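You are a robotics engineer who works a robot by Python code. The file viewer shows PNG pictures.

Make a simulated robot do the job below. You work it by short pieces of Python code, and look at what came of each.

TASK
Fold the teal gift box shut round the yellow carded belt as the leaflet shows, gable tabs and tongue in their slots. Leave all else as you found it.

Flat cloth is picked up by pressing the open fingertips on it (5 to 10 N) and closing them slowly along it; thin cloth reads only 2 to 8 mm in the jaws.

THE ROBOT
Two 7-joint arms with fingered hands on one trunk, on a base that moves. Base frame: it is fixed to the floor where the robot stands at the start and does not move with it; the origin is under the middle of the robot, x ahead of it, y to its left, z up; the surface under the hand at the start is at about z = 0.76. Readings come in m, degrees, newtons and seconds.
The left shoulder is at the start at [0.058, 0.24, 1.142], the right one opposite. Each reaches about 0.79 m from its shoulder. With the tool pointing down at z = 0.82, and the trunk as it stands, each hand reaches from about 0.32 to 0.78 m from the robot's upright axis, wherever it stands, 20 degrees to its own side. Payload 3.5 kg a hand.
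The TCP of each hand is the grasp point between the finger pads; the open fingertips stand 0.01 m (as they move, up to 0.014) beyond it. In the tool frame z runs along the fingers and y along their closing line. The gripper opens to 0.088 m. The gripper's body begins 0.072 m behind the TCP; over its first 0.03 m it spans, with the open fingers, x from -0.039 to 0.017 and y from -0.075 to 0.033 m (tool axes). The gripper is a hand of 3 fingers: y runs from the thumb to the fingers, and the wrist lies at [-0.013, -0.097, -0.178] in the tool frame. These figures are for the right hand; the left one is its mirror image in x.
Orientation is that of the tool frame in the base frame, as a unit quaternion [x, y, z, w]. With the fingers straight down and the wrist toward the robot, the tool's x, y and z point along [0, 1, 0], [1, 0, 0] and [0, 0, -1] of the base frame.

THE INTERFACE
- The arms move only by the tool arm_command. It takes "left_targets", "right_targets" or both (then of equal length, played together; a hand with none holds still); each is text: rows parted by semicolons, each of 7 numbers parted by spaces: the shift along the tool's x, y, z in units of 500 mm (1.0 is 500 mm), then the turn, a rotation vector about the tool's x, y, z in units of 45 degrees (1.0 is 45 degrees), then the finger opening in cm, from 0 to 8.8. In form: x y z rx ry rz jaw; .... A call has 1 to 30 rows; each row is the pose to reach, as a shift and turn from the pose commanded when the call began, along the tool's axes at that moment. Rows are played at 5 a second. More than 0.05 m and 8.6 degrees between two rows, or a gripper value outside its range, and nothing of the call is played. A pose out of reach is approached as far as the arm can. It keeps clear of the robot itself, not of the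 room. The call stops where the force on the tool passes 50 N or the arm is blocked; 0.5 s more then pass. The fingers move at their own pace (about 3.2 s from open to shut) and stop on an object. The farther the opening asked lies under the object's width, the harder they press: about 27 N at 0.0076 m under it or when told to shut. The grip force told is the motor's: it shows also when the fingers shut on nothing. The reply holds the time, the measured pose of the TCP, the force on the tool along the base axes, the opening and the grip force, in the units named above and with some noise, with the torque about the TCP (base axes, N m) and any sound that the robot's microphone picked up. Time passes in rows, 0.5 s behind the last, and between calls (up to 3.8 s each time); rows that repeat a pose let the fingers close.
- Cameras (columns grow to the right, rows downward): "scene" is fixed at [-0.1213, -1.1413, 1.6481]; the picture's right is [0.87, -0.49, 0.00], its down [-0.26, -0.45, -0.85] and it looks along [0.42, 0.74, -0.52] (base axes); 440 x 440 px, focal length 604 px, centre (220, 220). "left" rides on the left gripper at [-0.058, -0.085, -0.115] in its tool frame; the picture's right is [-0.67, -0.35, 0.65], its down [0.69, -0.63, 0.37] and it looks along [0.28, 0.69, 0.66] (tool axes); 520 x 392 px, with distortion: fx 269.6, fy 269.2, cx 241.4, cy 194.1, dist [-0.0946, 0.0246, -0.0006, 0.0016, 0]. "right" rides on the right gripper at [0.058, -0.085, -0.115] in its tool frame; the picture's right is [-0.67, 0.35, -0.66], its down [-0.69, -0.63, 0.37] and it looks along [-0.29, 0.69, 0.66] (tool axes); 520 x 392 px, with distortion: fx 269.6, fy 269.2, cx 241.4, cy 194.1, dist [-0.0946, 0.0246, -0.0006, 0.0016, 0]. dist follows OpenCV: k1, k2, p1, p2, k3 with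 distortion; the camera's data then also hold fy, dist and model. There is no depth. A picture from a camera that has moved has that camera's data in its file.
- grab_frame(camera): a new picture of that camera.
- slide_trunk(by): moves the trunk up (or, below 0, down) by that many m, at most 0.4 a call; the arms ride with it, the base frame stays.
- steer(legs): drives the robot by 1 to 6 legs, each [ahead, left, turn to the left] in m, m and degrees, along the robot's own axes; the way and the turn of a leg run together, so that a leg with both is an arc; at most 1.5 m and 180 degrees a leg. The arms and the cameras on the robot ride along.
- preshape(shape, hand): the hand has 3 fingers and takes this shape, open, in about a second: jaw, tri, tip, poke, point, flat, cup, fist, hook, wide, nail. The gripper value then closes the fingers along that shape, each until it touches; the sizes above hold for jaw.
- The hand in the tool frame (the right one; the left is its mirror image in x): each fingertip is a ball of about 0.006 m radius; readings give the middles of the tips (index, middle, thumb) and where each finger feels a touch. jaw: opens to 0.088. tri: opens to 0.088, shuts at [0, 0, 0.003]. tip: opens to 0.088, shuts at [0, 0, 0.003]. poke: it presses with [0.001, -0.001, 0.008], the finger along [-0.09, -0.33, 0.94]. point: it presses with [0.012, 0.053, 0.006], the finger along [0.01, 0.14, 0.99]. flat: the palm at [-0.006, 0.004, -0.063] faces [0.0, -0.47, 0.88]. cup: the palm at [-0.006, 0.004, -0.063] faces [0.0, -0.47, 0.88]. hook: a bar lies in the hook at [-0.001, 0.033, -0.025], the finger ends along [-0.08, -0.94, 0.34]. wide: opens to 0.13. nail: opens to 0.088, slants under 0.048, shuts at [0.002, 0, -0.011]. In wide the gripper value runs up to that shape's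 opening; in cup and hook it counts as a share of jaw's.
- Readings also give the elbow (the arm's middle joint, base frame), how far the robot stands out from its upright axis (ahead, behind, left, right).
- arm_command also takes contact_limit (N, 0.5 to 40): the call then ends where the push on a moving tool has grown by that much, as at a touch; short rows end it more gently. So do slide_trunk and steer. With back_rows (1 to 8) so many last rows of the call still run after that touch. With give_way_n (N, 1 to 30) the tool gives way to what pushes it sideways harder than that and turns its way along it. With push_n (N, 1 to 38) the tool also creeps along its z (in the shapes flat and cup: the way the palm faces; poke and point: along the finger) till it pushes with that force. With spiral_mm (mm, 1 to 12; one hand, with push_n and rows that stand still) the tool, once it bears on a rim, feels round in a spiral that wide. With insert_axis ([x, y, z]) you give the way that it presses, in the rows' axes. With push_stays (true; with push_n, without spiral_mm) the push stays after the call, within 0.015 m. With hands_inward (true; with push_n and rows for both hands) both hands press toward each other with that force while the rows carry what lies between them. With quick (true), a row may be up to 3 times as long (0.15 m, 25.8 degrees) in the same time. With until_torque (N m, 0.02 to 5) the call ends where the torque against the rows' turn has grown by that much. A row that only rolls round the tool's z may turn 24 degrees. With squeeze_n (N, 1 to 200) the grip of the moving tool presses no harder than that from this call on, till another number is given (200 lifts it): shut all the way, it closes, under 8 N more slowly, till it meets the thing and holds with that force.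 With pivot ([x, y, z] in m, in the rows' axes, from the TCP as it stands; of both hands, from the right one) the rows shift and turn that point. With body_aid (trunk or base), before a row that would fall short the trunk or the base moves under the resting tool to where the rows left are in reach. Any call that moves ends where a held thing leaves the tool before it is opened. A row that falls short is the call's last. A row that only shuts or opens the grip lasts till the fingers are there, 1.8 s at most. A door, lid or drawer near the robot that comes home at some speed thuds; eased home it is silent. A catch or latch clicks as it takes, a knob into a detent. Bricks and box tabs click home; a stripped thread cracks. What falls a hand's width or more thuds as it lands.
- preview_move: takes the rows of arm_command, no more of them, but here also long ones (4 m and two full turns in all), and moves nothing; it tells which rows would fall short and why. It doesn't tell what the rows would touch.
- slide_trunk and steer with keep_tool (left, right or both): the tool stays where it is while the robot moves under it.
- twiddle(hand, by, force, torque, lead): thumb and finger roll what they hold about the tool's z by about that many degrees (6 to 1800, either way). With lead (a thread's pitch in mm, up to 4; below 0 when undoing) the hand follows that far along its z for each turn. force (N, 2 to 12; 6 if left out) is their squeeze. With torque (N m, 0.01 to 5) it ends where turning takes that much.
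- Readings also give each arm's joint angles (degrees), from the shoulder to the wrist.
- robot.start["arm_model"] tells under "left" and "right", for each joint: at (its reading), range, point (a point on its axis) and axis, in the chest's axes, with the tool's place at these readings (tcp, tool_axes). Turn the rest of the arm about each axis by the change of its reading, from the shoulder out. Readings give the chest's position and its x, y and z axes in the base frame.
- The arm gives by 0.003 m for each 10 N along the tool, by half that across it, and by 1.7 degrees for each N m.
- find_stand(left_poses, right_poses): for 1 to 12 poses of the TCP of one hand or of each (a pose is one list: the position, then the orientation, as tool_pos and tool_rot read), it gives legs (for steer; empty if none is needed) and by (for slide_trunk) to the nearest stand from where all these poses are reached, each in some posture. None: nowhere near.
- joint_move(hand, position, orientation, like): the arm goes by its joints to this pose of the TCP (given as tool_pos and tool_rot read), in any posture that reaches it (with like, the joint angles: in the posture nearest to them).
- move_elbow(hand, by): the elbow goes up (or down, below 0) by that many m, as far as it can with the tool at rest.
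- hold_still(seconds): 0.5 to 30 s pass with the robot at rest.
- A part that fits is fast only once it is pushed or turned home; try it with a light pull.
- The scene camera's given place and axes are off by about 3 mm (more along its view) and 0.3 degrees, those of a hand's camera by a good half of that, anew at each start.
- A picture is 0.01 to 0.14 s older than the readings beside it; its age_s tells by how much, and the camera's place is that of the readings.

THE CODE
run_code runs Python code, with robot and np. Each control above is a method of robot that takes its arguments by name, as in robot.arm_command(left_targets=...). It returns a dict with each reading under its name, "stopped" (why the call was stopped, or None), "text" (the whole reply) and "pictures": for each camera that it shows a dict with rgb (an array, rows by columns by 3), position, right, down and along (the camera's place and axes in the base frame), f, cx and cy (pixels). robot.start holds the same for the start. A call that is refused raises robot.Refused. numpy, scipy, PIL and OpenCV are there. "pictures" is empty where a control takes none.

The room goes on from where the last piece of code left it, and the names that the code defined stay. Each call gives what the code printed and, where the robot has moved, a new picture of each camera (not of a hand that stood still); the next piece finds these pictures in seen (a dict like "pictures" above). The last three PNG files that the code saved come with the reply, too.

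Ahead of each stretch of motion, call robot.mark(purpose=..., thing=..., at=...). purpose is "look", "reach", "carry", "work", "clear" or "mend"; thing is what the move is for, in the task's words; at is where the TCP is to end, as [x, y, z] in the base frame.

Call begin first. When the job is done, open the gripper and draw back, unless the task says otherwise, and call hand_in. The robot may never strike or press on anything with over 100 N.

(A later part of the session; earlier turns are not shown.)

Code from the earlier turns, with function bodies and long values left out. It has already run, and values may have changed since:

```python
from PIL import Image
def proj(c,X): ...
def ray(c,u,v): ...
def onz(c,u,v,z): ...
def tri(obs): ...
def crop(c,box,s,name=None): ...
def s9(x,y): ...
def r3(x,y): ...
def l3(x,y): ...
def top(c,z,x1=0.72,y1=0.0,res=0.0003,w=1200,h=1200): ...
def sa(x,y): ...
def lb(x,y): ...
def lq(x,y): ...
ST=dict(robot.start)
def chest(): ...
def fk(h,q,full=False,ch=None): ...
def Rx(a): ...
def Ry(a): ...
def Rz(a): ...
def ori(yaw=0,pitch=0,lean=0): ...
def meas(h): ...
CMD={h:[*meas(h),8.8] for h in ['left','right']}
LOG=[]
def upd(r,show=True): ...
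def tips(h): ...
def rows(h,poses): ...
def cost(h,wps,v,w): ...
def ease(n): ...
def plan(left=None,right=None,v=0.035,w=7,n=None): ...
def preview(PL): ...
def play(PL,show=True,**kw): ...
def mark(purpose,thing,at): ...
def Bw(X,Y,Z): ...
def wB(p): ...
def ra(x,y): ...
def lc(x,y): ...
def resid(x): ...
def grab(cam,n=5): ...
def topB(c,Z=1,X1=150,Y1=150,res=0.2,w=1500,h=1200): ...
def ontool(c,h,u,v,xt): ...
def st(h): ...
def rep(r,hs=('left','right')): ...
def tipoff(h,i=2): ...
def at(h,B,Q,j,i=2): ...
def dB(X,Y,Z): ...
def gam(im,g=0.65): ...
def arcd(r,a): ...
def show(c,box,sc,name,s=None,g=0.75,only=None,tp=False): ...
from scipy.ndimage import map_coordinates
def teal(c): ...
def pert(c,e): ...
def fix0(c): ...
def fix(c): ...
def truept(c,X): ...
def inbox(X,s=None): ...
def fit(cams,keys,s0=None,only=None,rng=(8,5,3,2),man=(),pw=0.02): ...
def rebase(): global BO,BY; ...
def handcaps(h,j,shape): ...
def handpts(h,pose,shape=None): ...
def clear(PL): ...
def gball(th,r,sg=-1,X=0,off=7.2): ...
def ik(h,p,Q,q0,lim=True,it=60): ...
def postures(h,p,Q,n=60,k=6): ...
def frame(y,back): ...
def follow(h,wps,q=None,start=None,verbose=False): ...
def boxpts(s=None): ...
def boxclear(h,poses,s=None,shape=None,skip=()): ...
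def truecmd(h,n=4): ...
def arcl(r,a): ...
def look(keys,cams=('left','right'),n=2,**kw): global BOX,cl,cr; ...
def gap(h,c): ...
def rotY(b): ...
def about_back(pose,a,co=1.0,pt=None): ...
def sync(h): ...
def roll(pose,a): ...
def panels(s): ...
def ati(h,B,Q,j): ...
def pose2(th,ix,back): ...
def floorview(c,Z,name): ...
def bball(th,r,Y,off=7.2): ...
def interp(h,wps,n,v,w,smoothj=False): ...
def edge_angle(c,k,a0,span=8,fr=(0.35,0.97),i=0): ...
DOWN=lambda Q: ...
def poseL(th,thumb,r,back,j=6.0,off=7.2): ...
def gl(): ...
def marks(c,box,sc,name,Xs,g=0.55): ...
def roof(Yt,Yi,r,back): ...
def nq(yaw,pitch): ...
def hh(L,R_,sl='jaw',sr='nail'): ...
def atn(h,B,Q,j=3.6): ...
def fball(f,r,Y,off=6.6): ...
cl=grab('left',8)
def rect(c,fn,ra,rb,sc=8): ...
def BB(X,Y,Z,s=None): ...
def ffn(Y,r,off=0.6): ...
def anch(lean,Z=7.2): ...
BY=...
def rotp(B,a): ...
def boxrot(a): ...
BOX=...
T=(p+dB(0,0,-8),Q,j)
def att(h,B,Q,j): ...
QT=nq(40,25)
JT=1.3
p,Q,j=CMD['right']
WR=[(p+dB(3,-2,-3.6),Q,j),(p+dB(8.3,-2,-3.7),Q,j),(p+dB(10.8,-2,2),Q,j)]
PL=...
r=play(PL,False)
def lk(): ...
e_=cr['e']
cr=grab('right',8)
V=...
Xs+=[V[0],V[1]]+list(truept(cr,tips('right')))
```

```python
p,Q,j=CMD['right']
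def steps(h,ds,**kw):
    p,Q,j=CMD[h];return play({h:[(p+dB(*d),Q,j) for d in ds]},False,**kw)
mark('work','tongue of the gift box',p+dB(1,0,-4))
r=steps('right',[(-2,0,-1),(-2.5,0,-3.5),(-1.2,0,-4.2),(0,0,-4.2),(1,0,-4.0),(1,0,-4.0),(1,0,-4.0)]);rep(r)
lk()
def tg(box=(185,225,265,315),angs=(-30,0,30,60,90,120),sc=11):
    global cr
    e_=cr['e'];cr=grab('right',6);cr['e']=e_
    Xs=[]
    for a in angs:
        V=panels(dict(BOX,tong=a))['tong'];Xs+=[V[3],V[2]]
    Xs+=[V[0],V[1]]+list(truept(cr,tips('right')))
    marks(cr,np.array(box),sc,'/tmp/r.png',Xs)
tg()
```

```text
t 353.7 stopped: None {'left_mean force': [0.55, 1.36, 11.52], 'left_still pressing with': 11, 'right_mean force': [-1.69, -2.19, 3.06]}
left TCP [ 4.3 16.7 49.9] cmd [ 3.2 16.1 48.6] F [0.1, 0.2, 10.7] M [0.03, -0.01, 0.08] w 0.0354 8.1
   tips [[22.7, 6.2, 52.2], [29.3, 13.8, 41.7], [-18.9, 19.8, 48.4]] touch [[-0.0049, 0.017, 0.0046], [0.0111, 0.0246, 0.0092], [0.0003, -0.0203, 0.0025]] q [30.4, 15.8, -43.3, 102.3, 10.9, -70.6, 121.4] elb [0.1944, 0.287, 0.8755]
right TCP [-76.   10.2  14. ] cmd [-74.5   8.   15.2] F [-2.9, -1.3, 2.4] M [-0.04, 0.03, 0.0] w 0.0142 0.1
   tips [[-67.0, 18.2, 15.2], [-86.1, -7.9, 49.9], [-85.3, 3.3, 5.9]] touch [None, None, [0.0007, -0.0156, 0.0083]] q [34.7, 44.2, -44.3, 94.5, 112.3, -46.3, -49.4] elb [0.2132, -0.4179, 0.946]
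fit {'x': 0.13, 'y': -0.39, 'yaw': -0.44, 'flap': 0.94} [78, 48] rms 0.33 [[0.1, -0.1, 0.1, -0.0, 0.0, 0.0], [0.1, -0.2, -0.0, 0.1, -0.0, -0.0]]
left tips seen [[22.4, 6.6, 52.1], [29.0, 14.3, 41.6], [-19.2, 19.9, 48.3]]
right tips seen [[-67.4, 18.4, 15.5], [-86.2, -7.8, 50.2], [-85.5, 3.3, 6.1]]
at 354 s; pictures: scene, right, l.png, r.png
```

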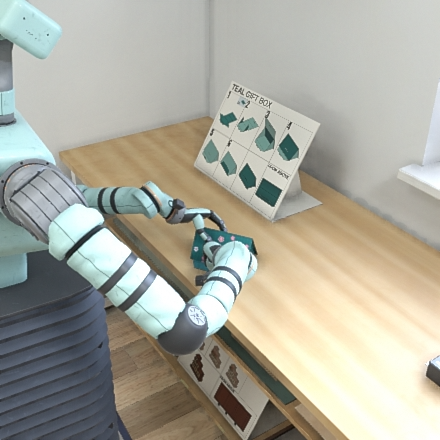

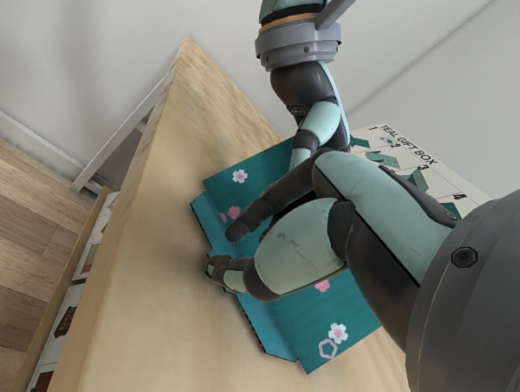

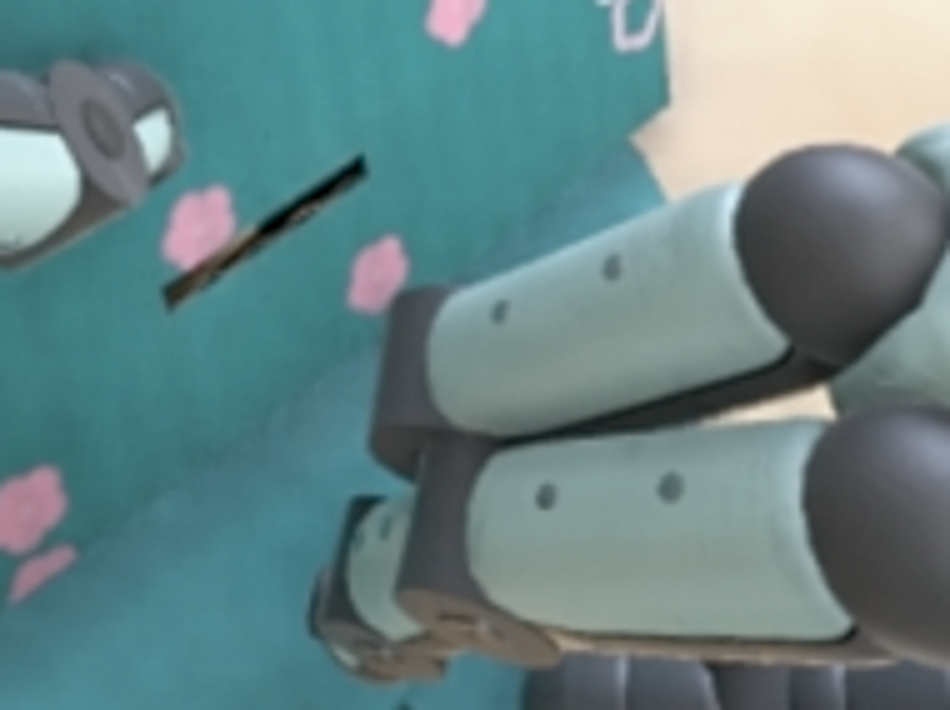

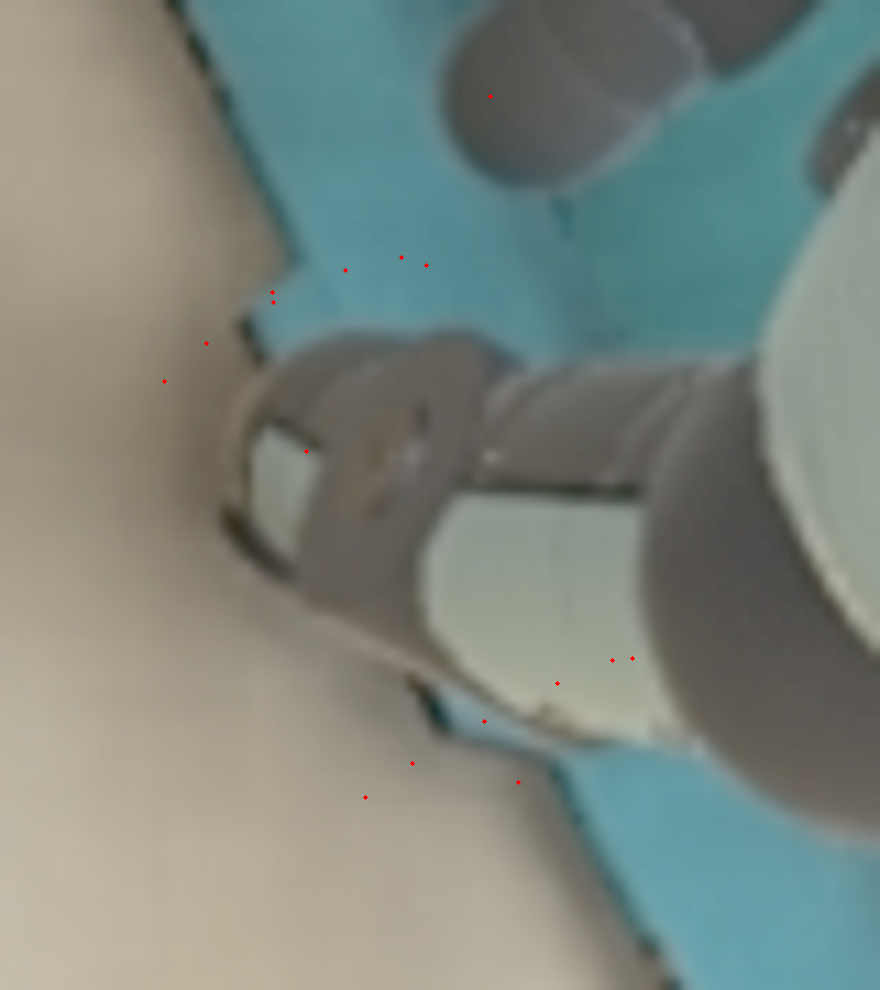

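```python
def flap_angle(c,a0,span=12):
    cf=fix(c);T=c['rgb'].astype(float).sum(2);A=np.arange(a0-span,a0+span,0.2);best=[]
    fr=np.r_[np.linspace(0.01,0.25,30),np.linspace(0.72,0.99,30)]
    for a in A:
        V=panels(dict(BOX,flap=a))['flap'];u=proj(cf,V[2]+fr[:,None]*(V[3]-V[2]))
        v=map_coordinates(T,u[:,::-1].T,order=1,mode='nearest');best.append([v[:30].mean(),v[30:].mean()])
    best=np.array(best);return A[best.argmin(0)].round(1)
look(['x','y','yaw'],cams=('left','right'),n=4,only=['front','back'])
print(flap_angle(cr,8));BOX['flap']=flap_angle(cr,8).mean()
tg();show(cr,np.array([130,110,390,392]),4,'/tmp/r2.png',BOX,only=['flap','tong','front'])
```

```text
fit {'x': -0.01, 'y': -0.37, 'yaw': -0.57} [71, 35] rms 0.22 [[0.2, -0.0, 0.0, -0.0, 0.0, 0.0], [0.2, -0.3, 0.1, 0.1, 0.0, -0.1]]
left tips seen [[22.3, 6.6, 52.1], [28.9, 14.3, 41.6], [-19.3, 19.8, 48.4]]
right tips seen [[-67.0, 18.3, 15.8], [-85.9, -8.0, 50.5], [-85.1, 3.1, 6.4]]
[6.6 7. ]
at 354 s; pictures: r.png, r2.png
```

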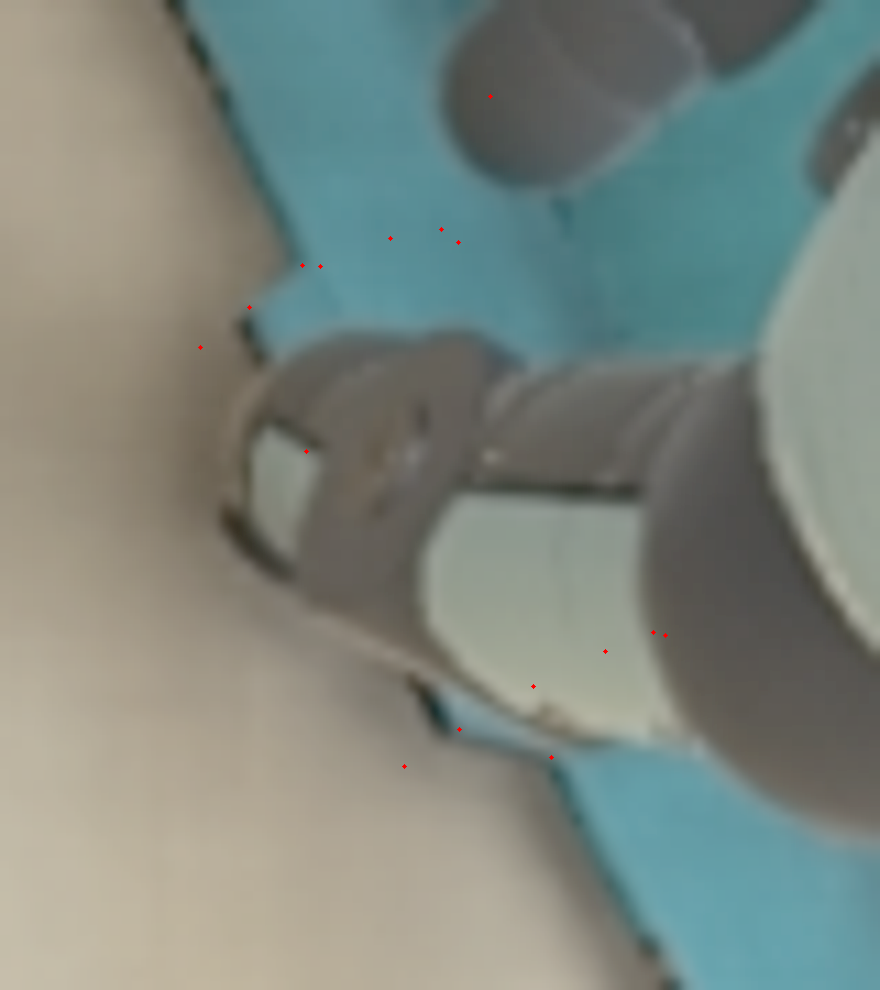

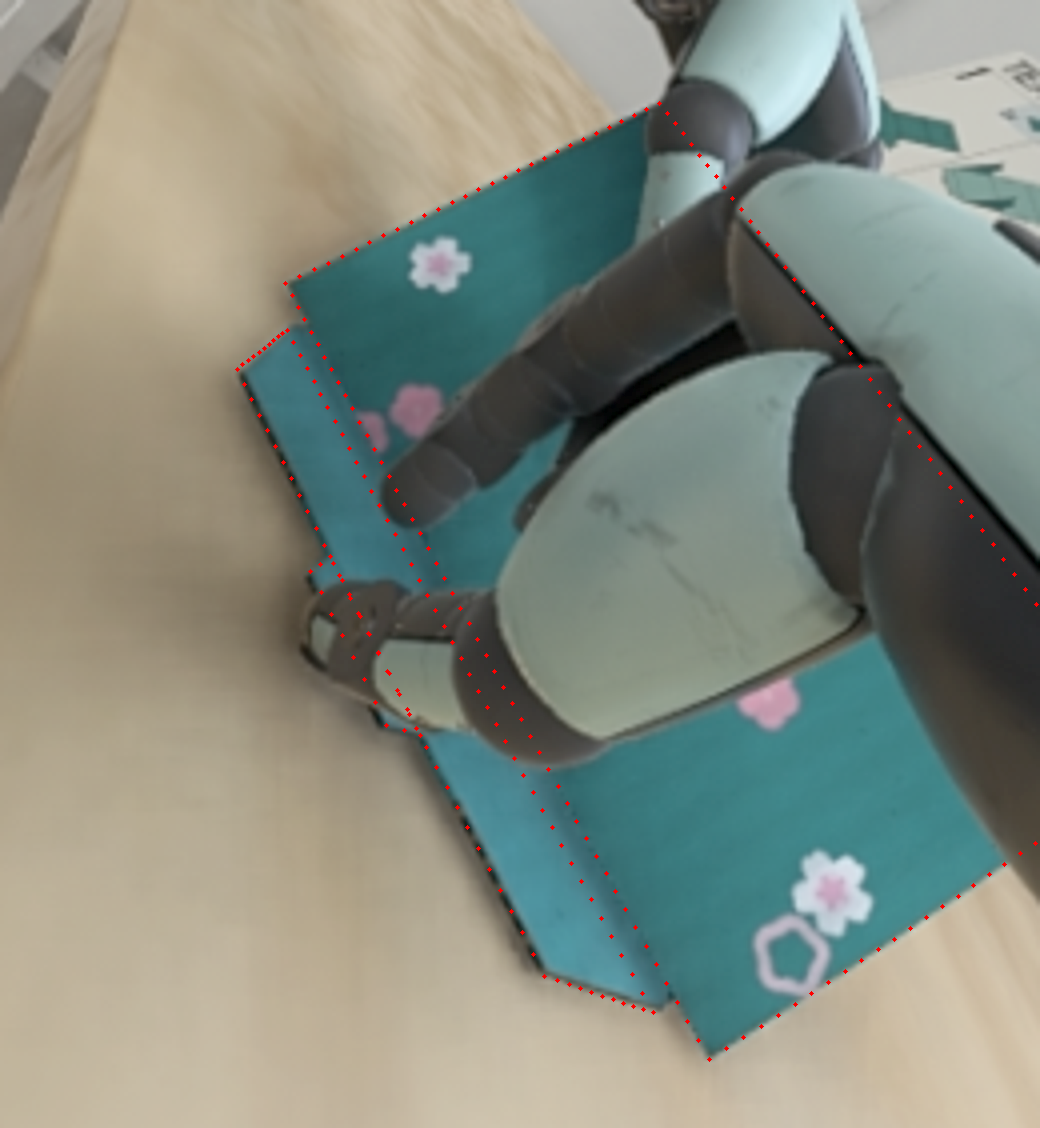

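```python
mark('work','tongue of the gift box',CMD['right'][0]+dB(2,0,5.5))
r=steps('right',[(0.6,0,1),(1.1,0,2.5),(1.6,0,4),(2,0,5.5),(2,0,5.5),(2,0,5.5)]);rep(r,('right',))
def lk(a0=None):
    look(['x','y','yaw'],cams=('left','right'),n=3,only=['front','back'])
    a=flap_angle(cr,BOX['flap'] if a0 is None else a0,14);print('flap',a);BOX['flap']=a.mean()
    if 'right_mean force' in LOG[-1]: print('F box',(np.array(LOG[-1]['right_mean force'])@Rz(BY)).round(1))
lk(12);tg()
```

```text
t 355.2 stopped: None {'left_mean force': [1.7, 0.02, 11.08], 'left_still pressing with': 11, 'right_mean force': [-3.29, -1.89, 0.13]}
right TCP [-74.    9.   20.7] cmd [-72.5   8.   20.7] F [-3.4, -2.2, 0.0] M [-0.05, 0.02, 0.0] w 0.0114 0.0
   tips [[-65.0, 17.0, 21.9], [-84.1, -9.1, 56.6], [-83.1, 2.2, 12.3]] touch [None, None, [-0.0025, -0.0143, 0.0078]] q [35.2, 44.6, -44.4, 95.2, 112.0, -46.2, -48.0] elb [0.2134, -0.4214, 0.9537]
fit {'x': 0.07, 'y': -0.13, 'yaw': -0.54} [71, 35] rms 0.23 [[0.2, 0.1, -0.2, -0.1, 0.0, 0.1], [0.3, -0.2, 0.2, 0.1, 0.0, -0.1]]
left tips seen [[22.8, 6.3, 52.7], [28.9, 14.4, 41.5], [-19.3, 19.9, 48.4]]
right tips seen [[-64.8, 16.6, 22.5], [-83.7, -9.6, 57.1], [-82.8, 1.6, 12.8]]
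flap [10.6 12.2]
F box [-3.8  0.5  0.1]
at 355 s; pictures: scene, right, r.png
```

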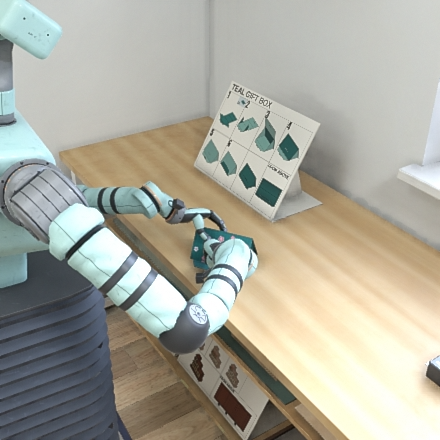

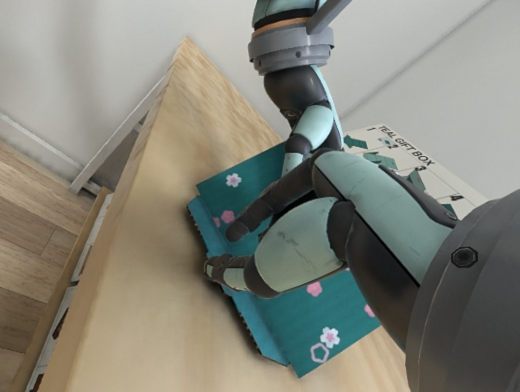

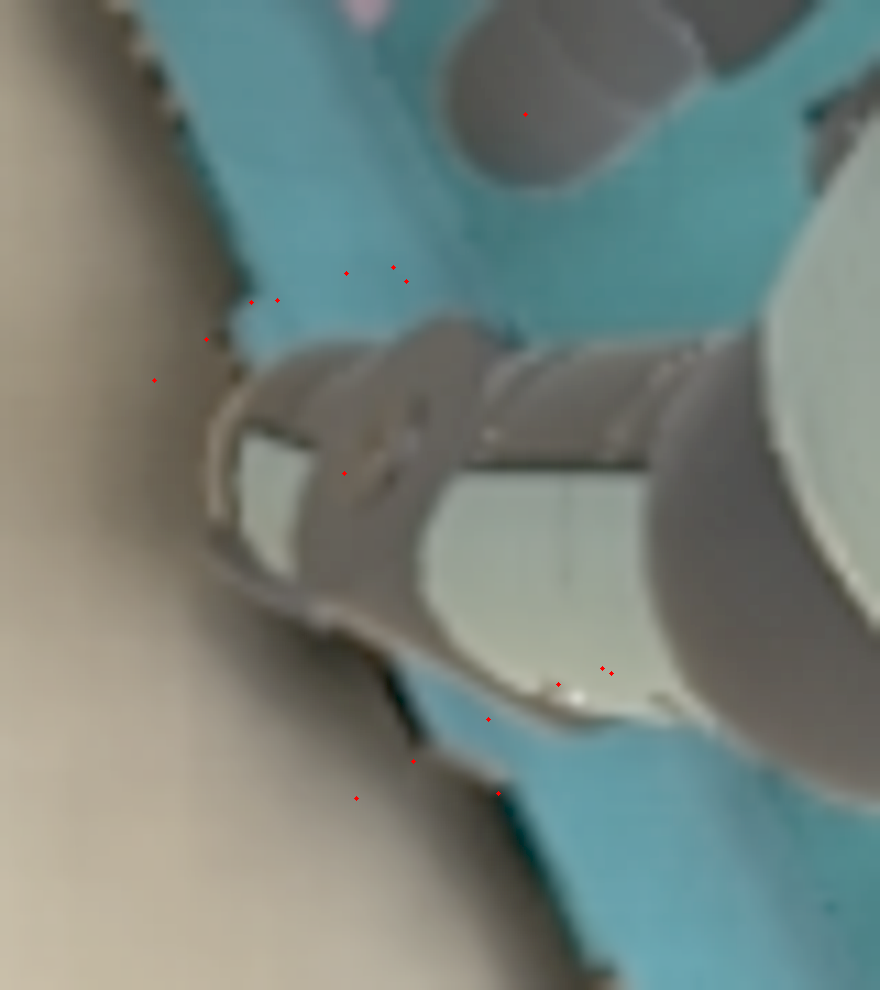

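```python
mark('work','tongue of the gift box',CMD['right'][0]+dB(6,0,3))
r=steps('right',[(0.5,0,1.2),(1.3,0,2.4),(2.5,0,3),(4,0,3),(5.5,0,3),(5.5,0,3),(5.5,0,3)]);rep(r,('right',))
lk(10);tg()
```

```text
t 357.1 stopped: None {'left_mean force': [1.85, 0.73, 11.43], 'left_still pressing with': 11, 'right_mean force': [-2.07, -1.33, 0.63]}
right TCP [-67.6   8.7  24.8] cmd [-67.    8.   23.7] F [-1.8, -1.1, -0.1] M [0.01, 0.03, -0.01] w 0.0123 0.1
   tips [[-58.6, 16.8, 26.0], [-77.8, -9.2, 60.7], [-72.6, 0.5, 18.0]] touch [None, None, [-0.0084, -0.0123, 0.0084]] q [36.2, 44.2, -44.4, 94.5, 112.3, -46.7, -47.7] elb [0.2193, -0.4128, 0.9564]
fit {'x': 0.96, 'y': -1.06, 'yaw': -0.38} [65, 37] rms 0.26 [[0.4, 0.0, 0.1, -0.0, 0.1, -0.0], [-0.0, -0.3, 0.2, 0.1, -0.1, -0.1]]
left tips seen [[22.3, 6.8, 52.8], [29.8, 15.3, 42.0], [-19.8, 20.4, 48.4]]
right tips seen [[-59.6, 18.0, 26.1], [-78.6, -8.1, 60.8], [-73.4, 1.6, 18.1]]
flap [10.2 12. ]
F box [-2.5  0.2  0.6]
at 357 s; pictures: scene, right, r.png
```

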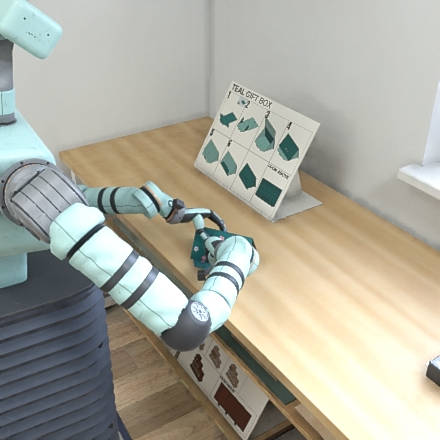

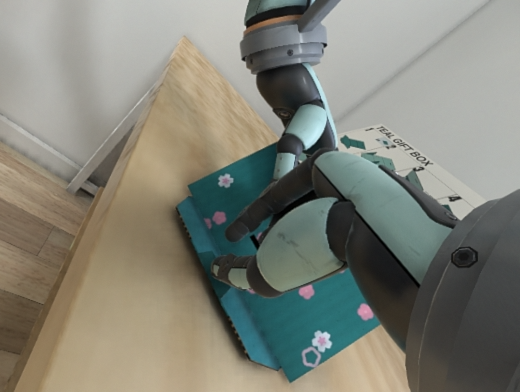

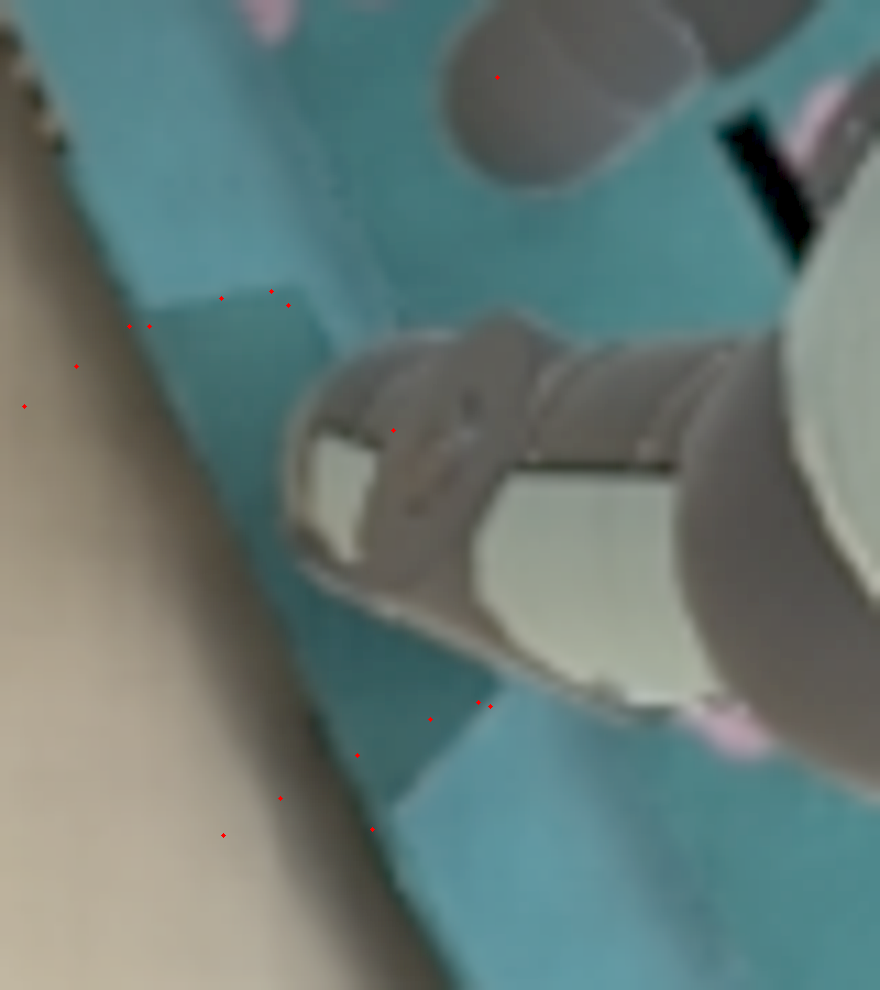

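```python
mark('work','tongue of the gift box',CMD['right'][0]+dB(3.5,0,-3.5))
r=steps('right',[(1.2,0,-0.8),(2.4,0,-2),(3.5,0,-3.5),(3.5,0,-3.5),(3.5,0,-3.5)]);rep(r,('right',))
lk(10);tg(angs=(90,110,130,150,170))
```

```text
t 358.9 stopped: None {'left_mean force': [1.81, 0.75, 11.77], 'left_still pressing with': 11, 'right_mean force': [-0.26, -0.97, 0.98]}
right TCP [-63.7   7.7  21. ] cmd [-63.5   8.   20.2] F [-0.9, -1.1, 1.1] M [-0.04, -0.01, 0.0] w 0.0134 0.0
   tips [[-54.7, 15.8, 22.2], [-73.9, -10.2, 56.9], [-72.3, -0.1, 13.2]] touch [None, None, [-0.0055, -0.0149, 0.0093]] q [36.5, 43.1, -44.5, 93.0, 112.3, -46.8, -48.5] elb [0.2208, -0.4073, 0.948]
fit {'x': 0.62, 'y': -0.56, 'yaw': -0.6} [67, 35] rms 0.29 [[0.4, 0.1, -0.0, -0.1, 0.1, 0.1], [0.4, -0.6, 0.2, 0.2, 0.1, -0.1]]
left tips seen [[22.3, 6.6, 52.7], [29.7, 15.2, 41.9], [-19.8, 20.1, 48.3]]
right tips seen [[-55.1, 16.4, 23.2], [-74.0, -9.9, 57.9], [-72.5, 0.3, 14.1]]
flap [4.8 5.4]
F box [-0.8 -0.6  1. ]
at 359 s; pictures: scene, right, r.png
```

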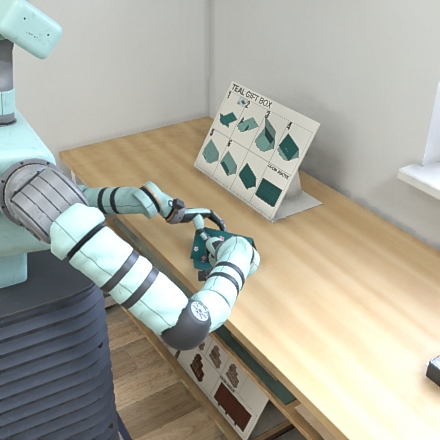

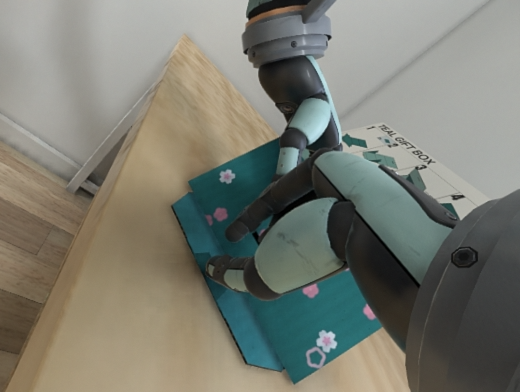

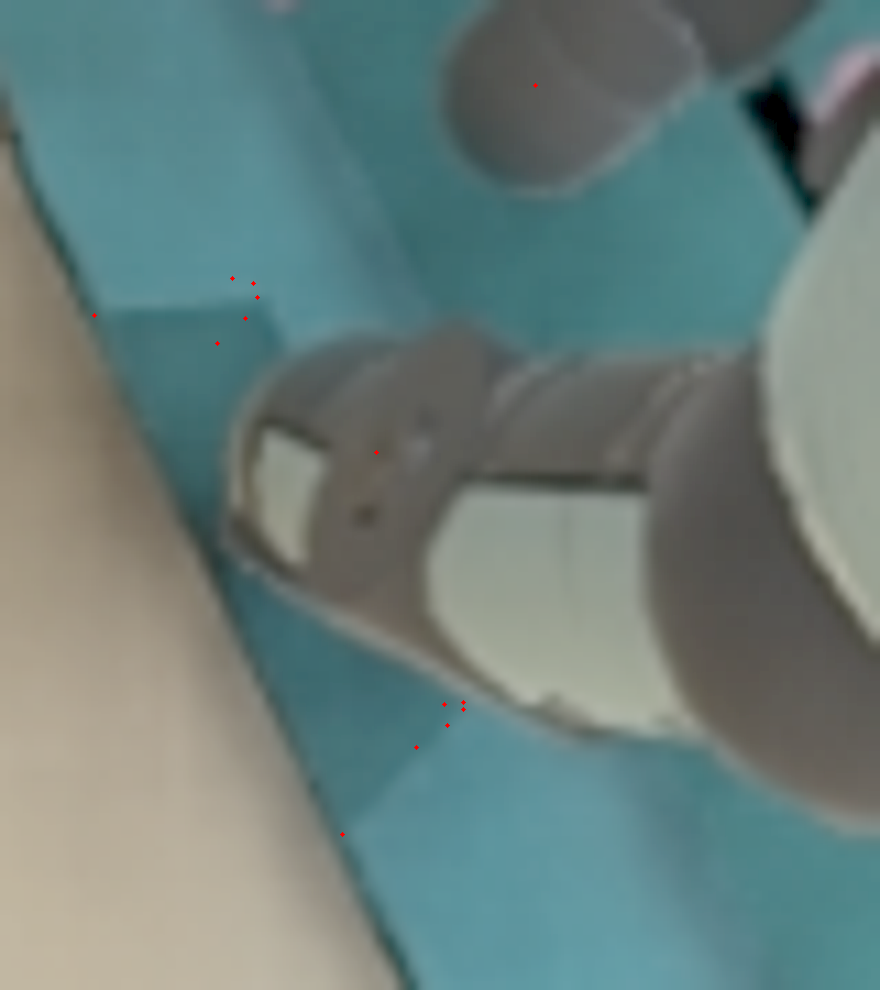

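```python
mark('reach','flap of the gift box',CMD['right'][0]+dB(-11,-24,-6))
r=steps('right',[(-2,0,2),(-5,-1,4),(-9,-5,4),(-11,-12,3),(-11.5,-19,0),(-11.5,-23,-3.5),(-11,-24,-6),(-11,-24,-6),(-11,-24,-6)]);rep(r,('right',))
lk(7);tg((170,190,260,290),angs=(50,60,70,80,90,100),sc=10)
```

```text
t 361.8 stopped: None {'left_mean force': [1.17, 0.21, 11.68], 'left_still pressing with': 11, 'right_mean force': [0.03, -0.29, 1.45]}
right TCP [-74.2 -14.5  15.8] cmd [-74.5 -16.   14.2] F [-0.9, 0.5, 2.3] M [-0.03, 0.01, -0.01] w 0.0103 0.0
   tips [[-65.2, -6.5, 17.1], [-84.3, -32.8, 51.6], [-81.5, -21.2, 8.1]] touch [None, None, [0.0024, -0.0159, 0.0097]] q [35.1, 44.1, -41.9, 90.3, 117.9, -50.4, -53.1] elb [0.2137, -0.4157, 0.9487]
fit {'x': 0.14, 'y': -0.54, 'yaw': -0.67} [70, 34] rms 0.29 [[0.4, 0.2, -0.1, -0.1, 0.1, 0.0], [0.5, -0.5, 0.2, 0.1, 0.1, -0.0]]
left tips seen [[22.5, 6.8, 52.7], [29.9, 15.4, 41.9], [-19.7, 20.2, 48.4]]
right tips seen [[-64.7, -6.3, 18.2], [-83.6, -32.8, 52.6], [-80.8, -21.3, 9.2]]
flap [5.2 8.8]
F box [-0.2 -0.2  1.4]
at 362 s; pictures: scene, right, r.png
```

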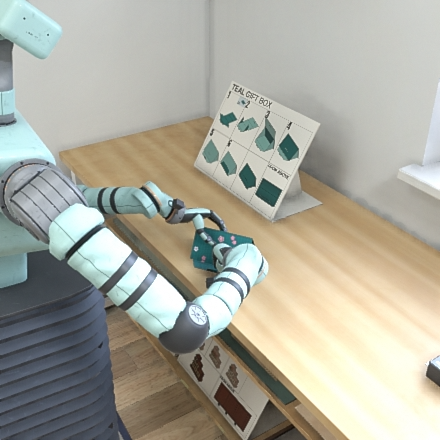

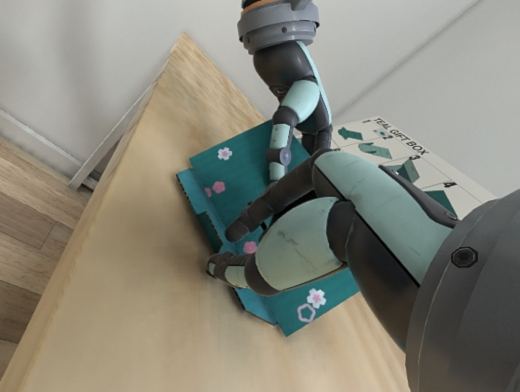

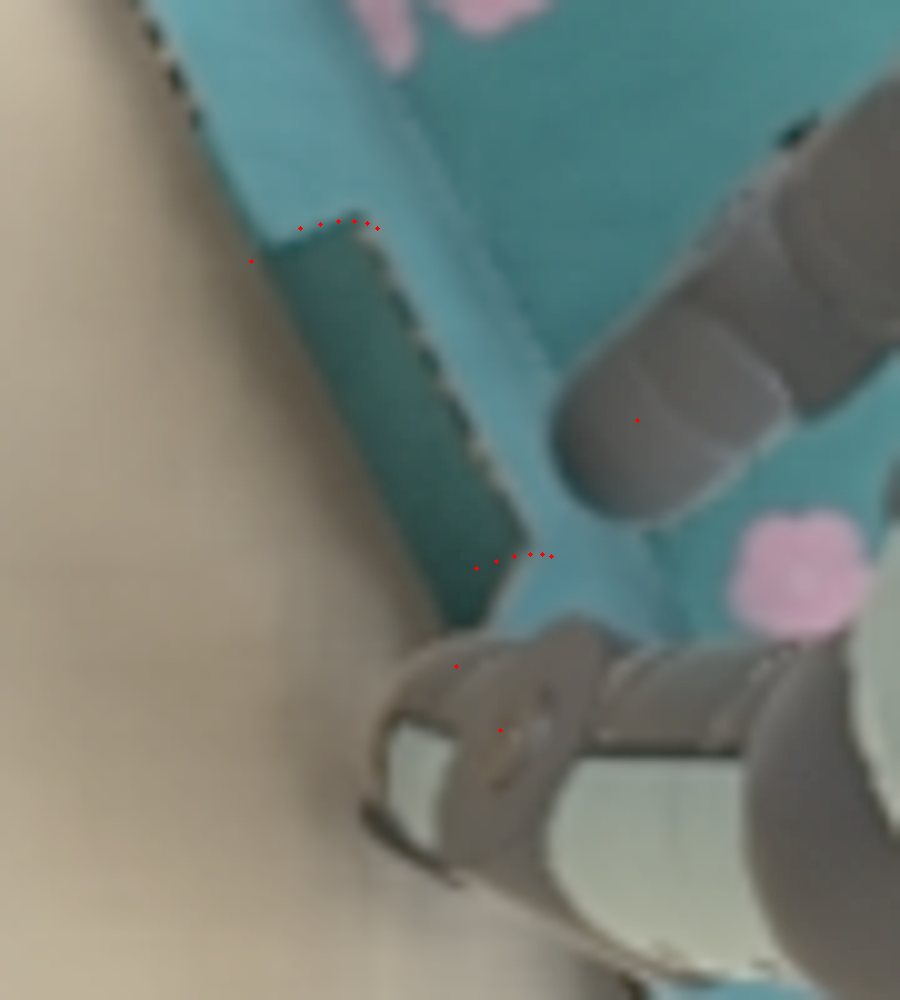

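```python
mark('work','flap of the gift box',CMD['right'][0]+dB(10.3,0,12.5))
r=steps('right',[(2,0,0.4),(4.2,0,0.8),(5.6,0,1.3),(6.2,0,3.3),(7,0,6.3),(8.5,0,9.5),(10.3,0,12.5),(10.3,0,12.5),(10.3,0,12.5)]);rep(r)
lk(28);tg((170,190,260,290),angs=(50,60,70,80,90,100),sc=10)
```

```text
t 363.9 stopped: None {'left_mean force': [0.55, 0.63, 11.51], 'left_still pressing with': 11, 'right_mean force': [-0.97, -0.9, -1.1]}
left TCP [ 4.6 17.2 49.8] cmd [ 3.2 16.1 48.6] F [1.1, 0.9, 11.5] M [0.04, -0.02, 0.07] w 0.0354 8.0
   tips [[23.4, 6.3, 52.7], [30.9, 14.9, 42.0], [-18.6, 20.2, 48.4]] touch [[-0.0046, 0.0171, 0.0049], [0.011, 0.024, 0.0091], [0.0009, -0.0186, 0.0034]] q [30.3, 15.9, -43.3, 102.5, 11.0, -70.5, 121.4] elb [0.1967, 0.2884, 0.8725]
right TCP [-64.6 -16.5  24.8] cmd [-64.2 -16.   26.7] F [-1.5, -0.8, -1.4] M [0.0, 0.01, -0.03] w 0.0123 0.1
   tips [[-55.6, -8.5, 26.1], [-74.8, -34.7, 60.6], [-74.3, -23.1, 16.0]] touch [None, None, [-0.0042, -0.0156, 0.0094]] q [36.9, 43.9, -42.2, 90.1, 117.6, -50.6, -51.2] elb [0.224, -0.4157, 0.9536]
fit {'x': -0.05, 'y': -0.34, 'yaw': -0.88} [68, 40] rms 0.27 [[0.5, 0.2, -0.2, -0.1, 0.1, 0.0], [0.3, -0.3, 0.5, 0.1, 0.1, -0.1]]
left tips seen [[22.4, 6.6, 52.5], [29.8, 15.3, 41.8], [-19.8, 20.0, 48.2]]
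right tips seen [[-54.8, -8.7, 26.5], [-73.6, -35.2, 61.0], [-73.2, -23.6, 16.5]]
flap [21.4 21.6]
F box [-1.3 -0.1 -1.1]
at 364 s; pictures: scene, right, r.png
```

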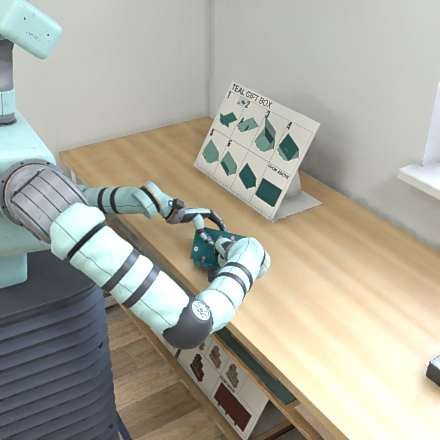

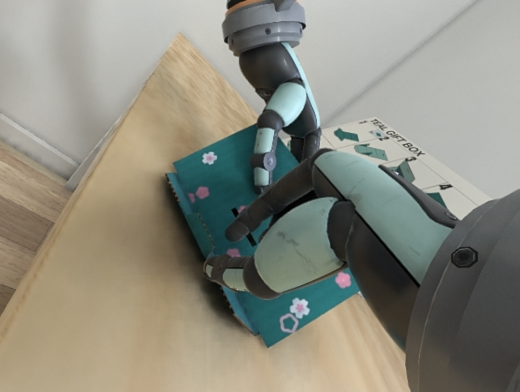

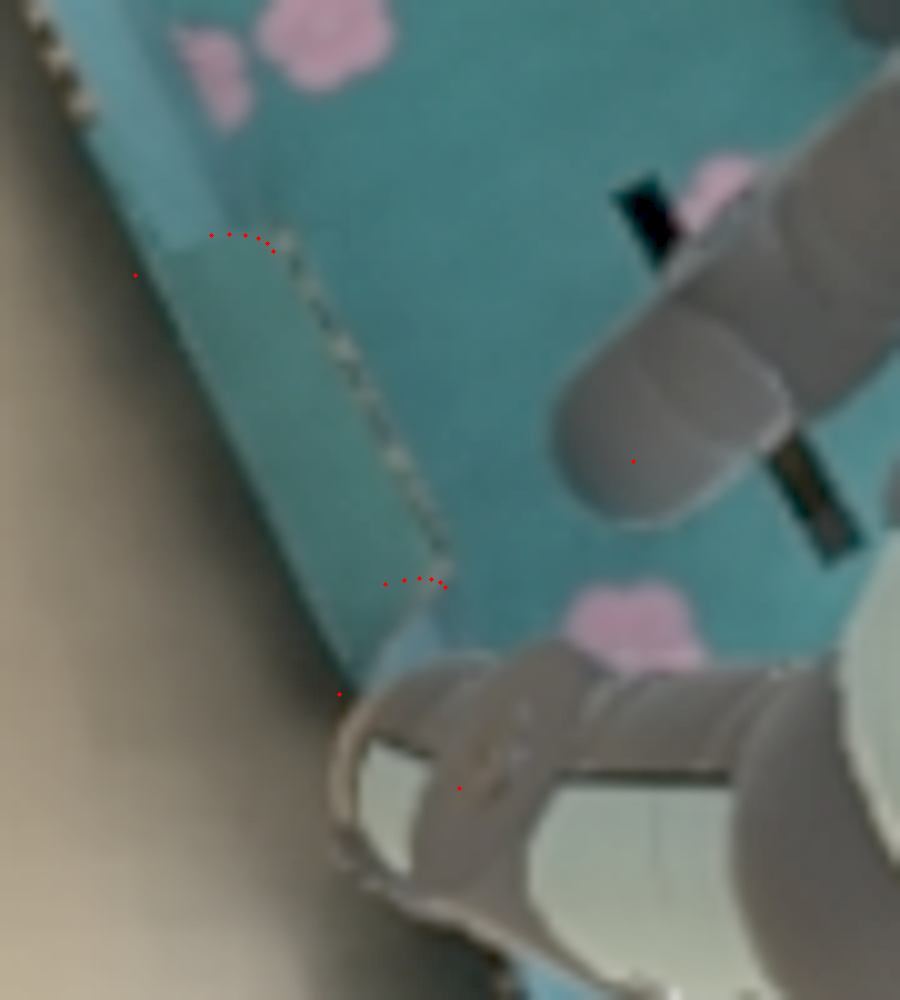

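```python
WR=[att('right',(x,-23,z),nq(40,b),JT) for x,z,b in [(-69.8,19.3,25.5),(-66.7,22,27.5),(-63.3,25.2,30),(-59.3,27.5,33),(-54.5,28.5,36)]]
mark('work','flap of the gift box',WR[-1][0])
PL=plan(right=WR,n=11);PL['right']+=[WR[-1]]*2;clear(PL)
r=play(PL,False);rep(r)
look(['x','y','yaw'],cams=('left','right'),n=3,only=['front','back'])
BOX.update(flap=72,tong=80)
show(cr,np.array([130,110,390,392]),4,'/tmp/r.png',BOX,only=['flap','tong'])
show(cl,np.array([200,220,440,392]),5,'/tmp/l.png',BOX,only=['flap','tong'])
```

```text
hand-hand [26, 24, 24, 23, 23, 22, 22, 22, 21, 20, 20, 20, 20]
right table [13, 14, 16, 17, 19, 20, 21, 21, 22, 22, 22, 22, 22]
t 366.8 stopped: None {'left_mean force': [2.61, 1.26, 11.97], 'left_still pressing with': 11, 'right_mean force': [-1.3, -1.39, 1.21]}
left TCP [ 4.8 17.2 50.1] cmd [ 3.2 16.1 48.6] F [2.1, 0.7, 12.7] M [-0.04, -0.03, 0.08] w 0.0353 9.2
   tips [[23.6, 6.3, 53.0], [31.3, 14.8, 41.8], [-18.4, 20.2, 48.7]] touch [[-0.0049, 0.0176, 0.0054], [0.0124, 0.0243, 0.0098], [0.0008, -0.0188, 0.0026]] q [30.2, 15.8, -43.3, 102.5, 10.9, -70.6, 121.4] elb [0.1967, 0.2884, 0.8725]
right TCP [-48. -16.  38.] cmd [-47.8 -17.4  38.6] F [-1.1, 0.4, 0.9] M [-0.04, 0.03, 0.0] w 0.0114 0.1
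   tips [[-39.4, -8.3, 41.5], [-63.2, -38.1, 69.6], [-55.6, -22.0, 27.3]] touch [None, None, [-0.0042, -0.01, 0.0052]] q [33.3, 37.8, -34.2, 84.1, 128.7, -54.9, -64.1] elb [0.2154, -0.3927, 0.9301]
fit {'x': 0.41, 'y': 0.08, 'yaw': -0.68} [63, 47] rms 0.31 [[0.4, 0.1, -0.2, -0.1, 0.1, 0.0], [0.4, -0.4, 0.4, 0.1, 0.0, -0.1]]
left tips seen [[22.4, 6.0, 52.9], [30.0, 14.6, 41.6], [-19.8, 19.5, 48.6]]
right tips seen [[-39.2, -8.4, 42.3], [-62.7, -38.5, 70.3], [-55.3, -22.3, 28.0]]
at 367 s; pictures: scene, right, r.png, l.png
```

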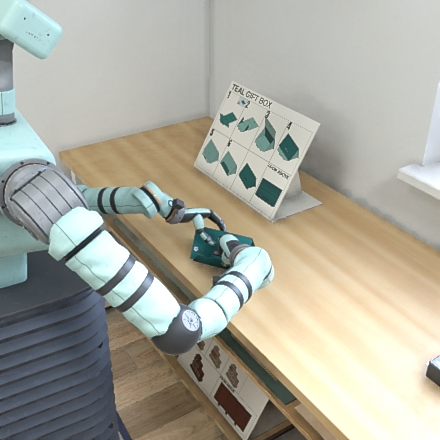

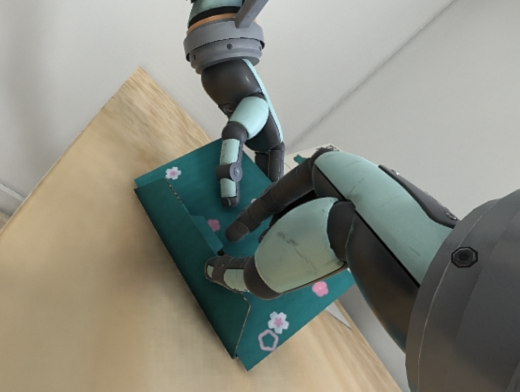

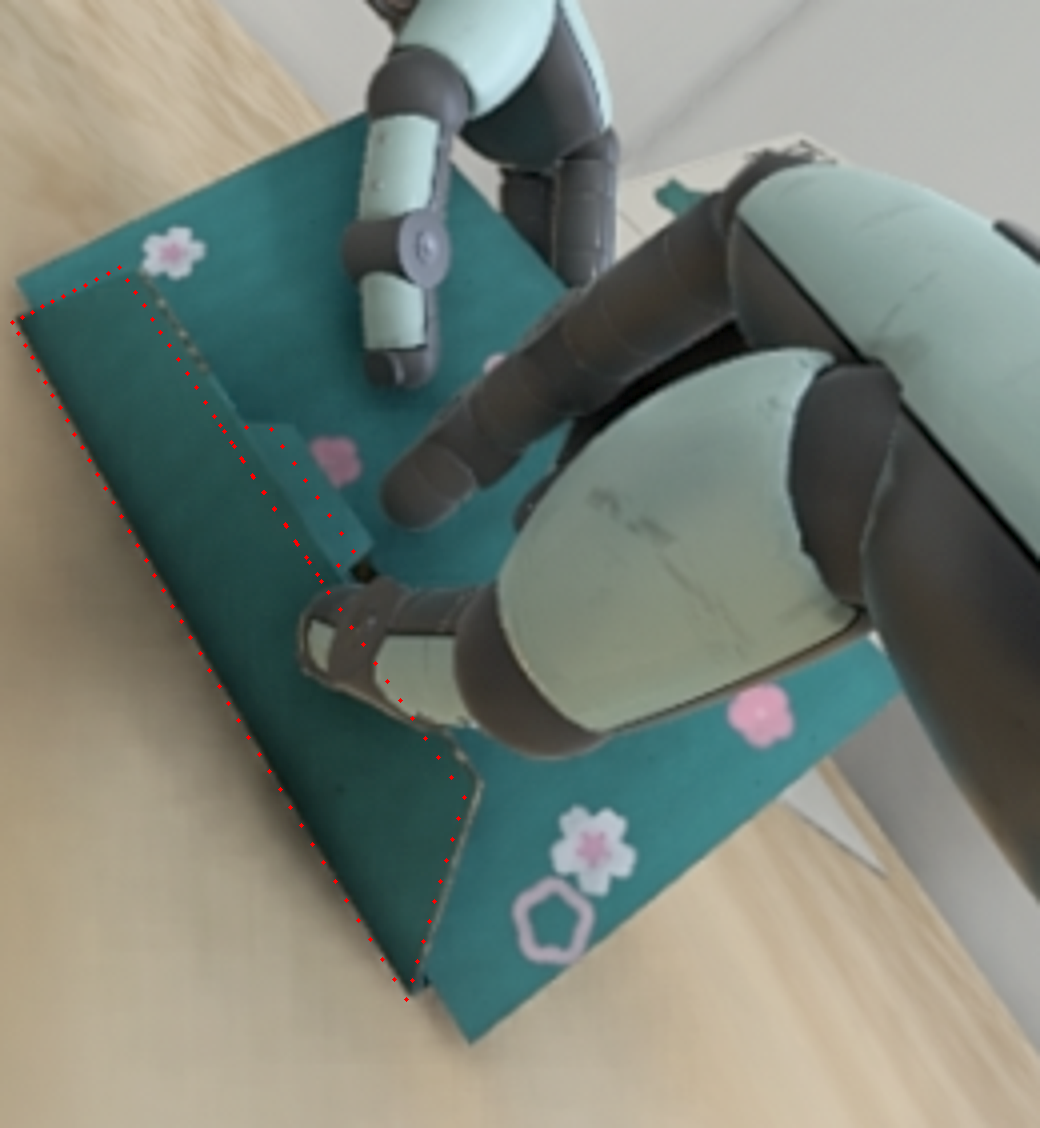

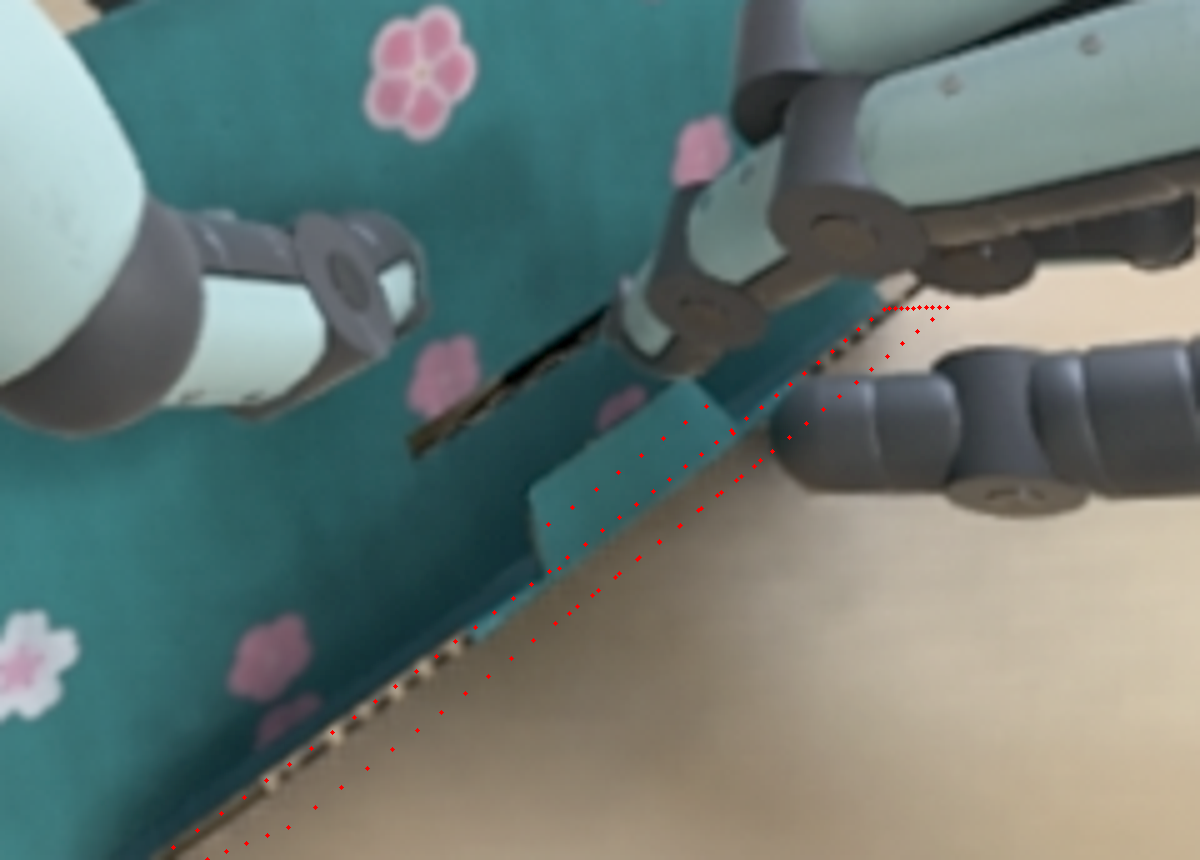

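```python
def regrab(n=8):
    global cl,cr
    e_=cl['e'];cl=grab('left',n);cl['e']=e_
    e_=cr['e'];cr=grab('right',n);cr['e']=e_
def grid(c,box,sc,name,g=0.6):
    im=np.ascontiguousarray(np.asarray(gam(crop(c,np.array(box),sc),g))).copy()
    a=im.astype(float);lo,hi=np.percentile(a,1),np.percentile(a,97);im=((a-lo)/(hi-lo)*255).clip(0,255).astype(np.uint8)
    Image.fromarray(im).save(name)
regrab();grid(cl,(270,265,370,350),11,'/tmp/l.png');grid(cr,(175,200,245,275),13,'/tmp/r.png')
```

```text
at 367 s; pictures: l.png, r.png
```

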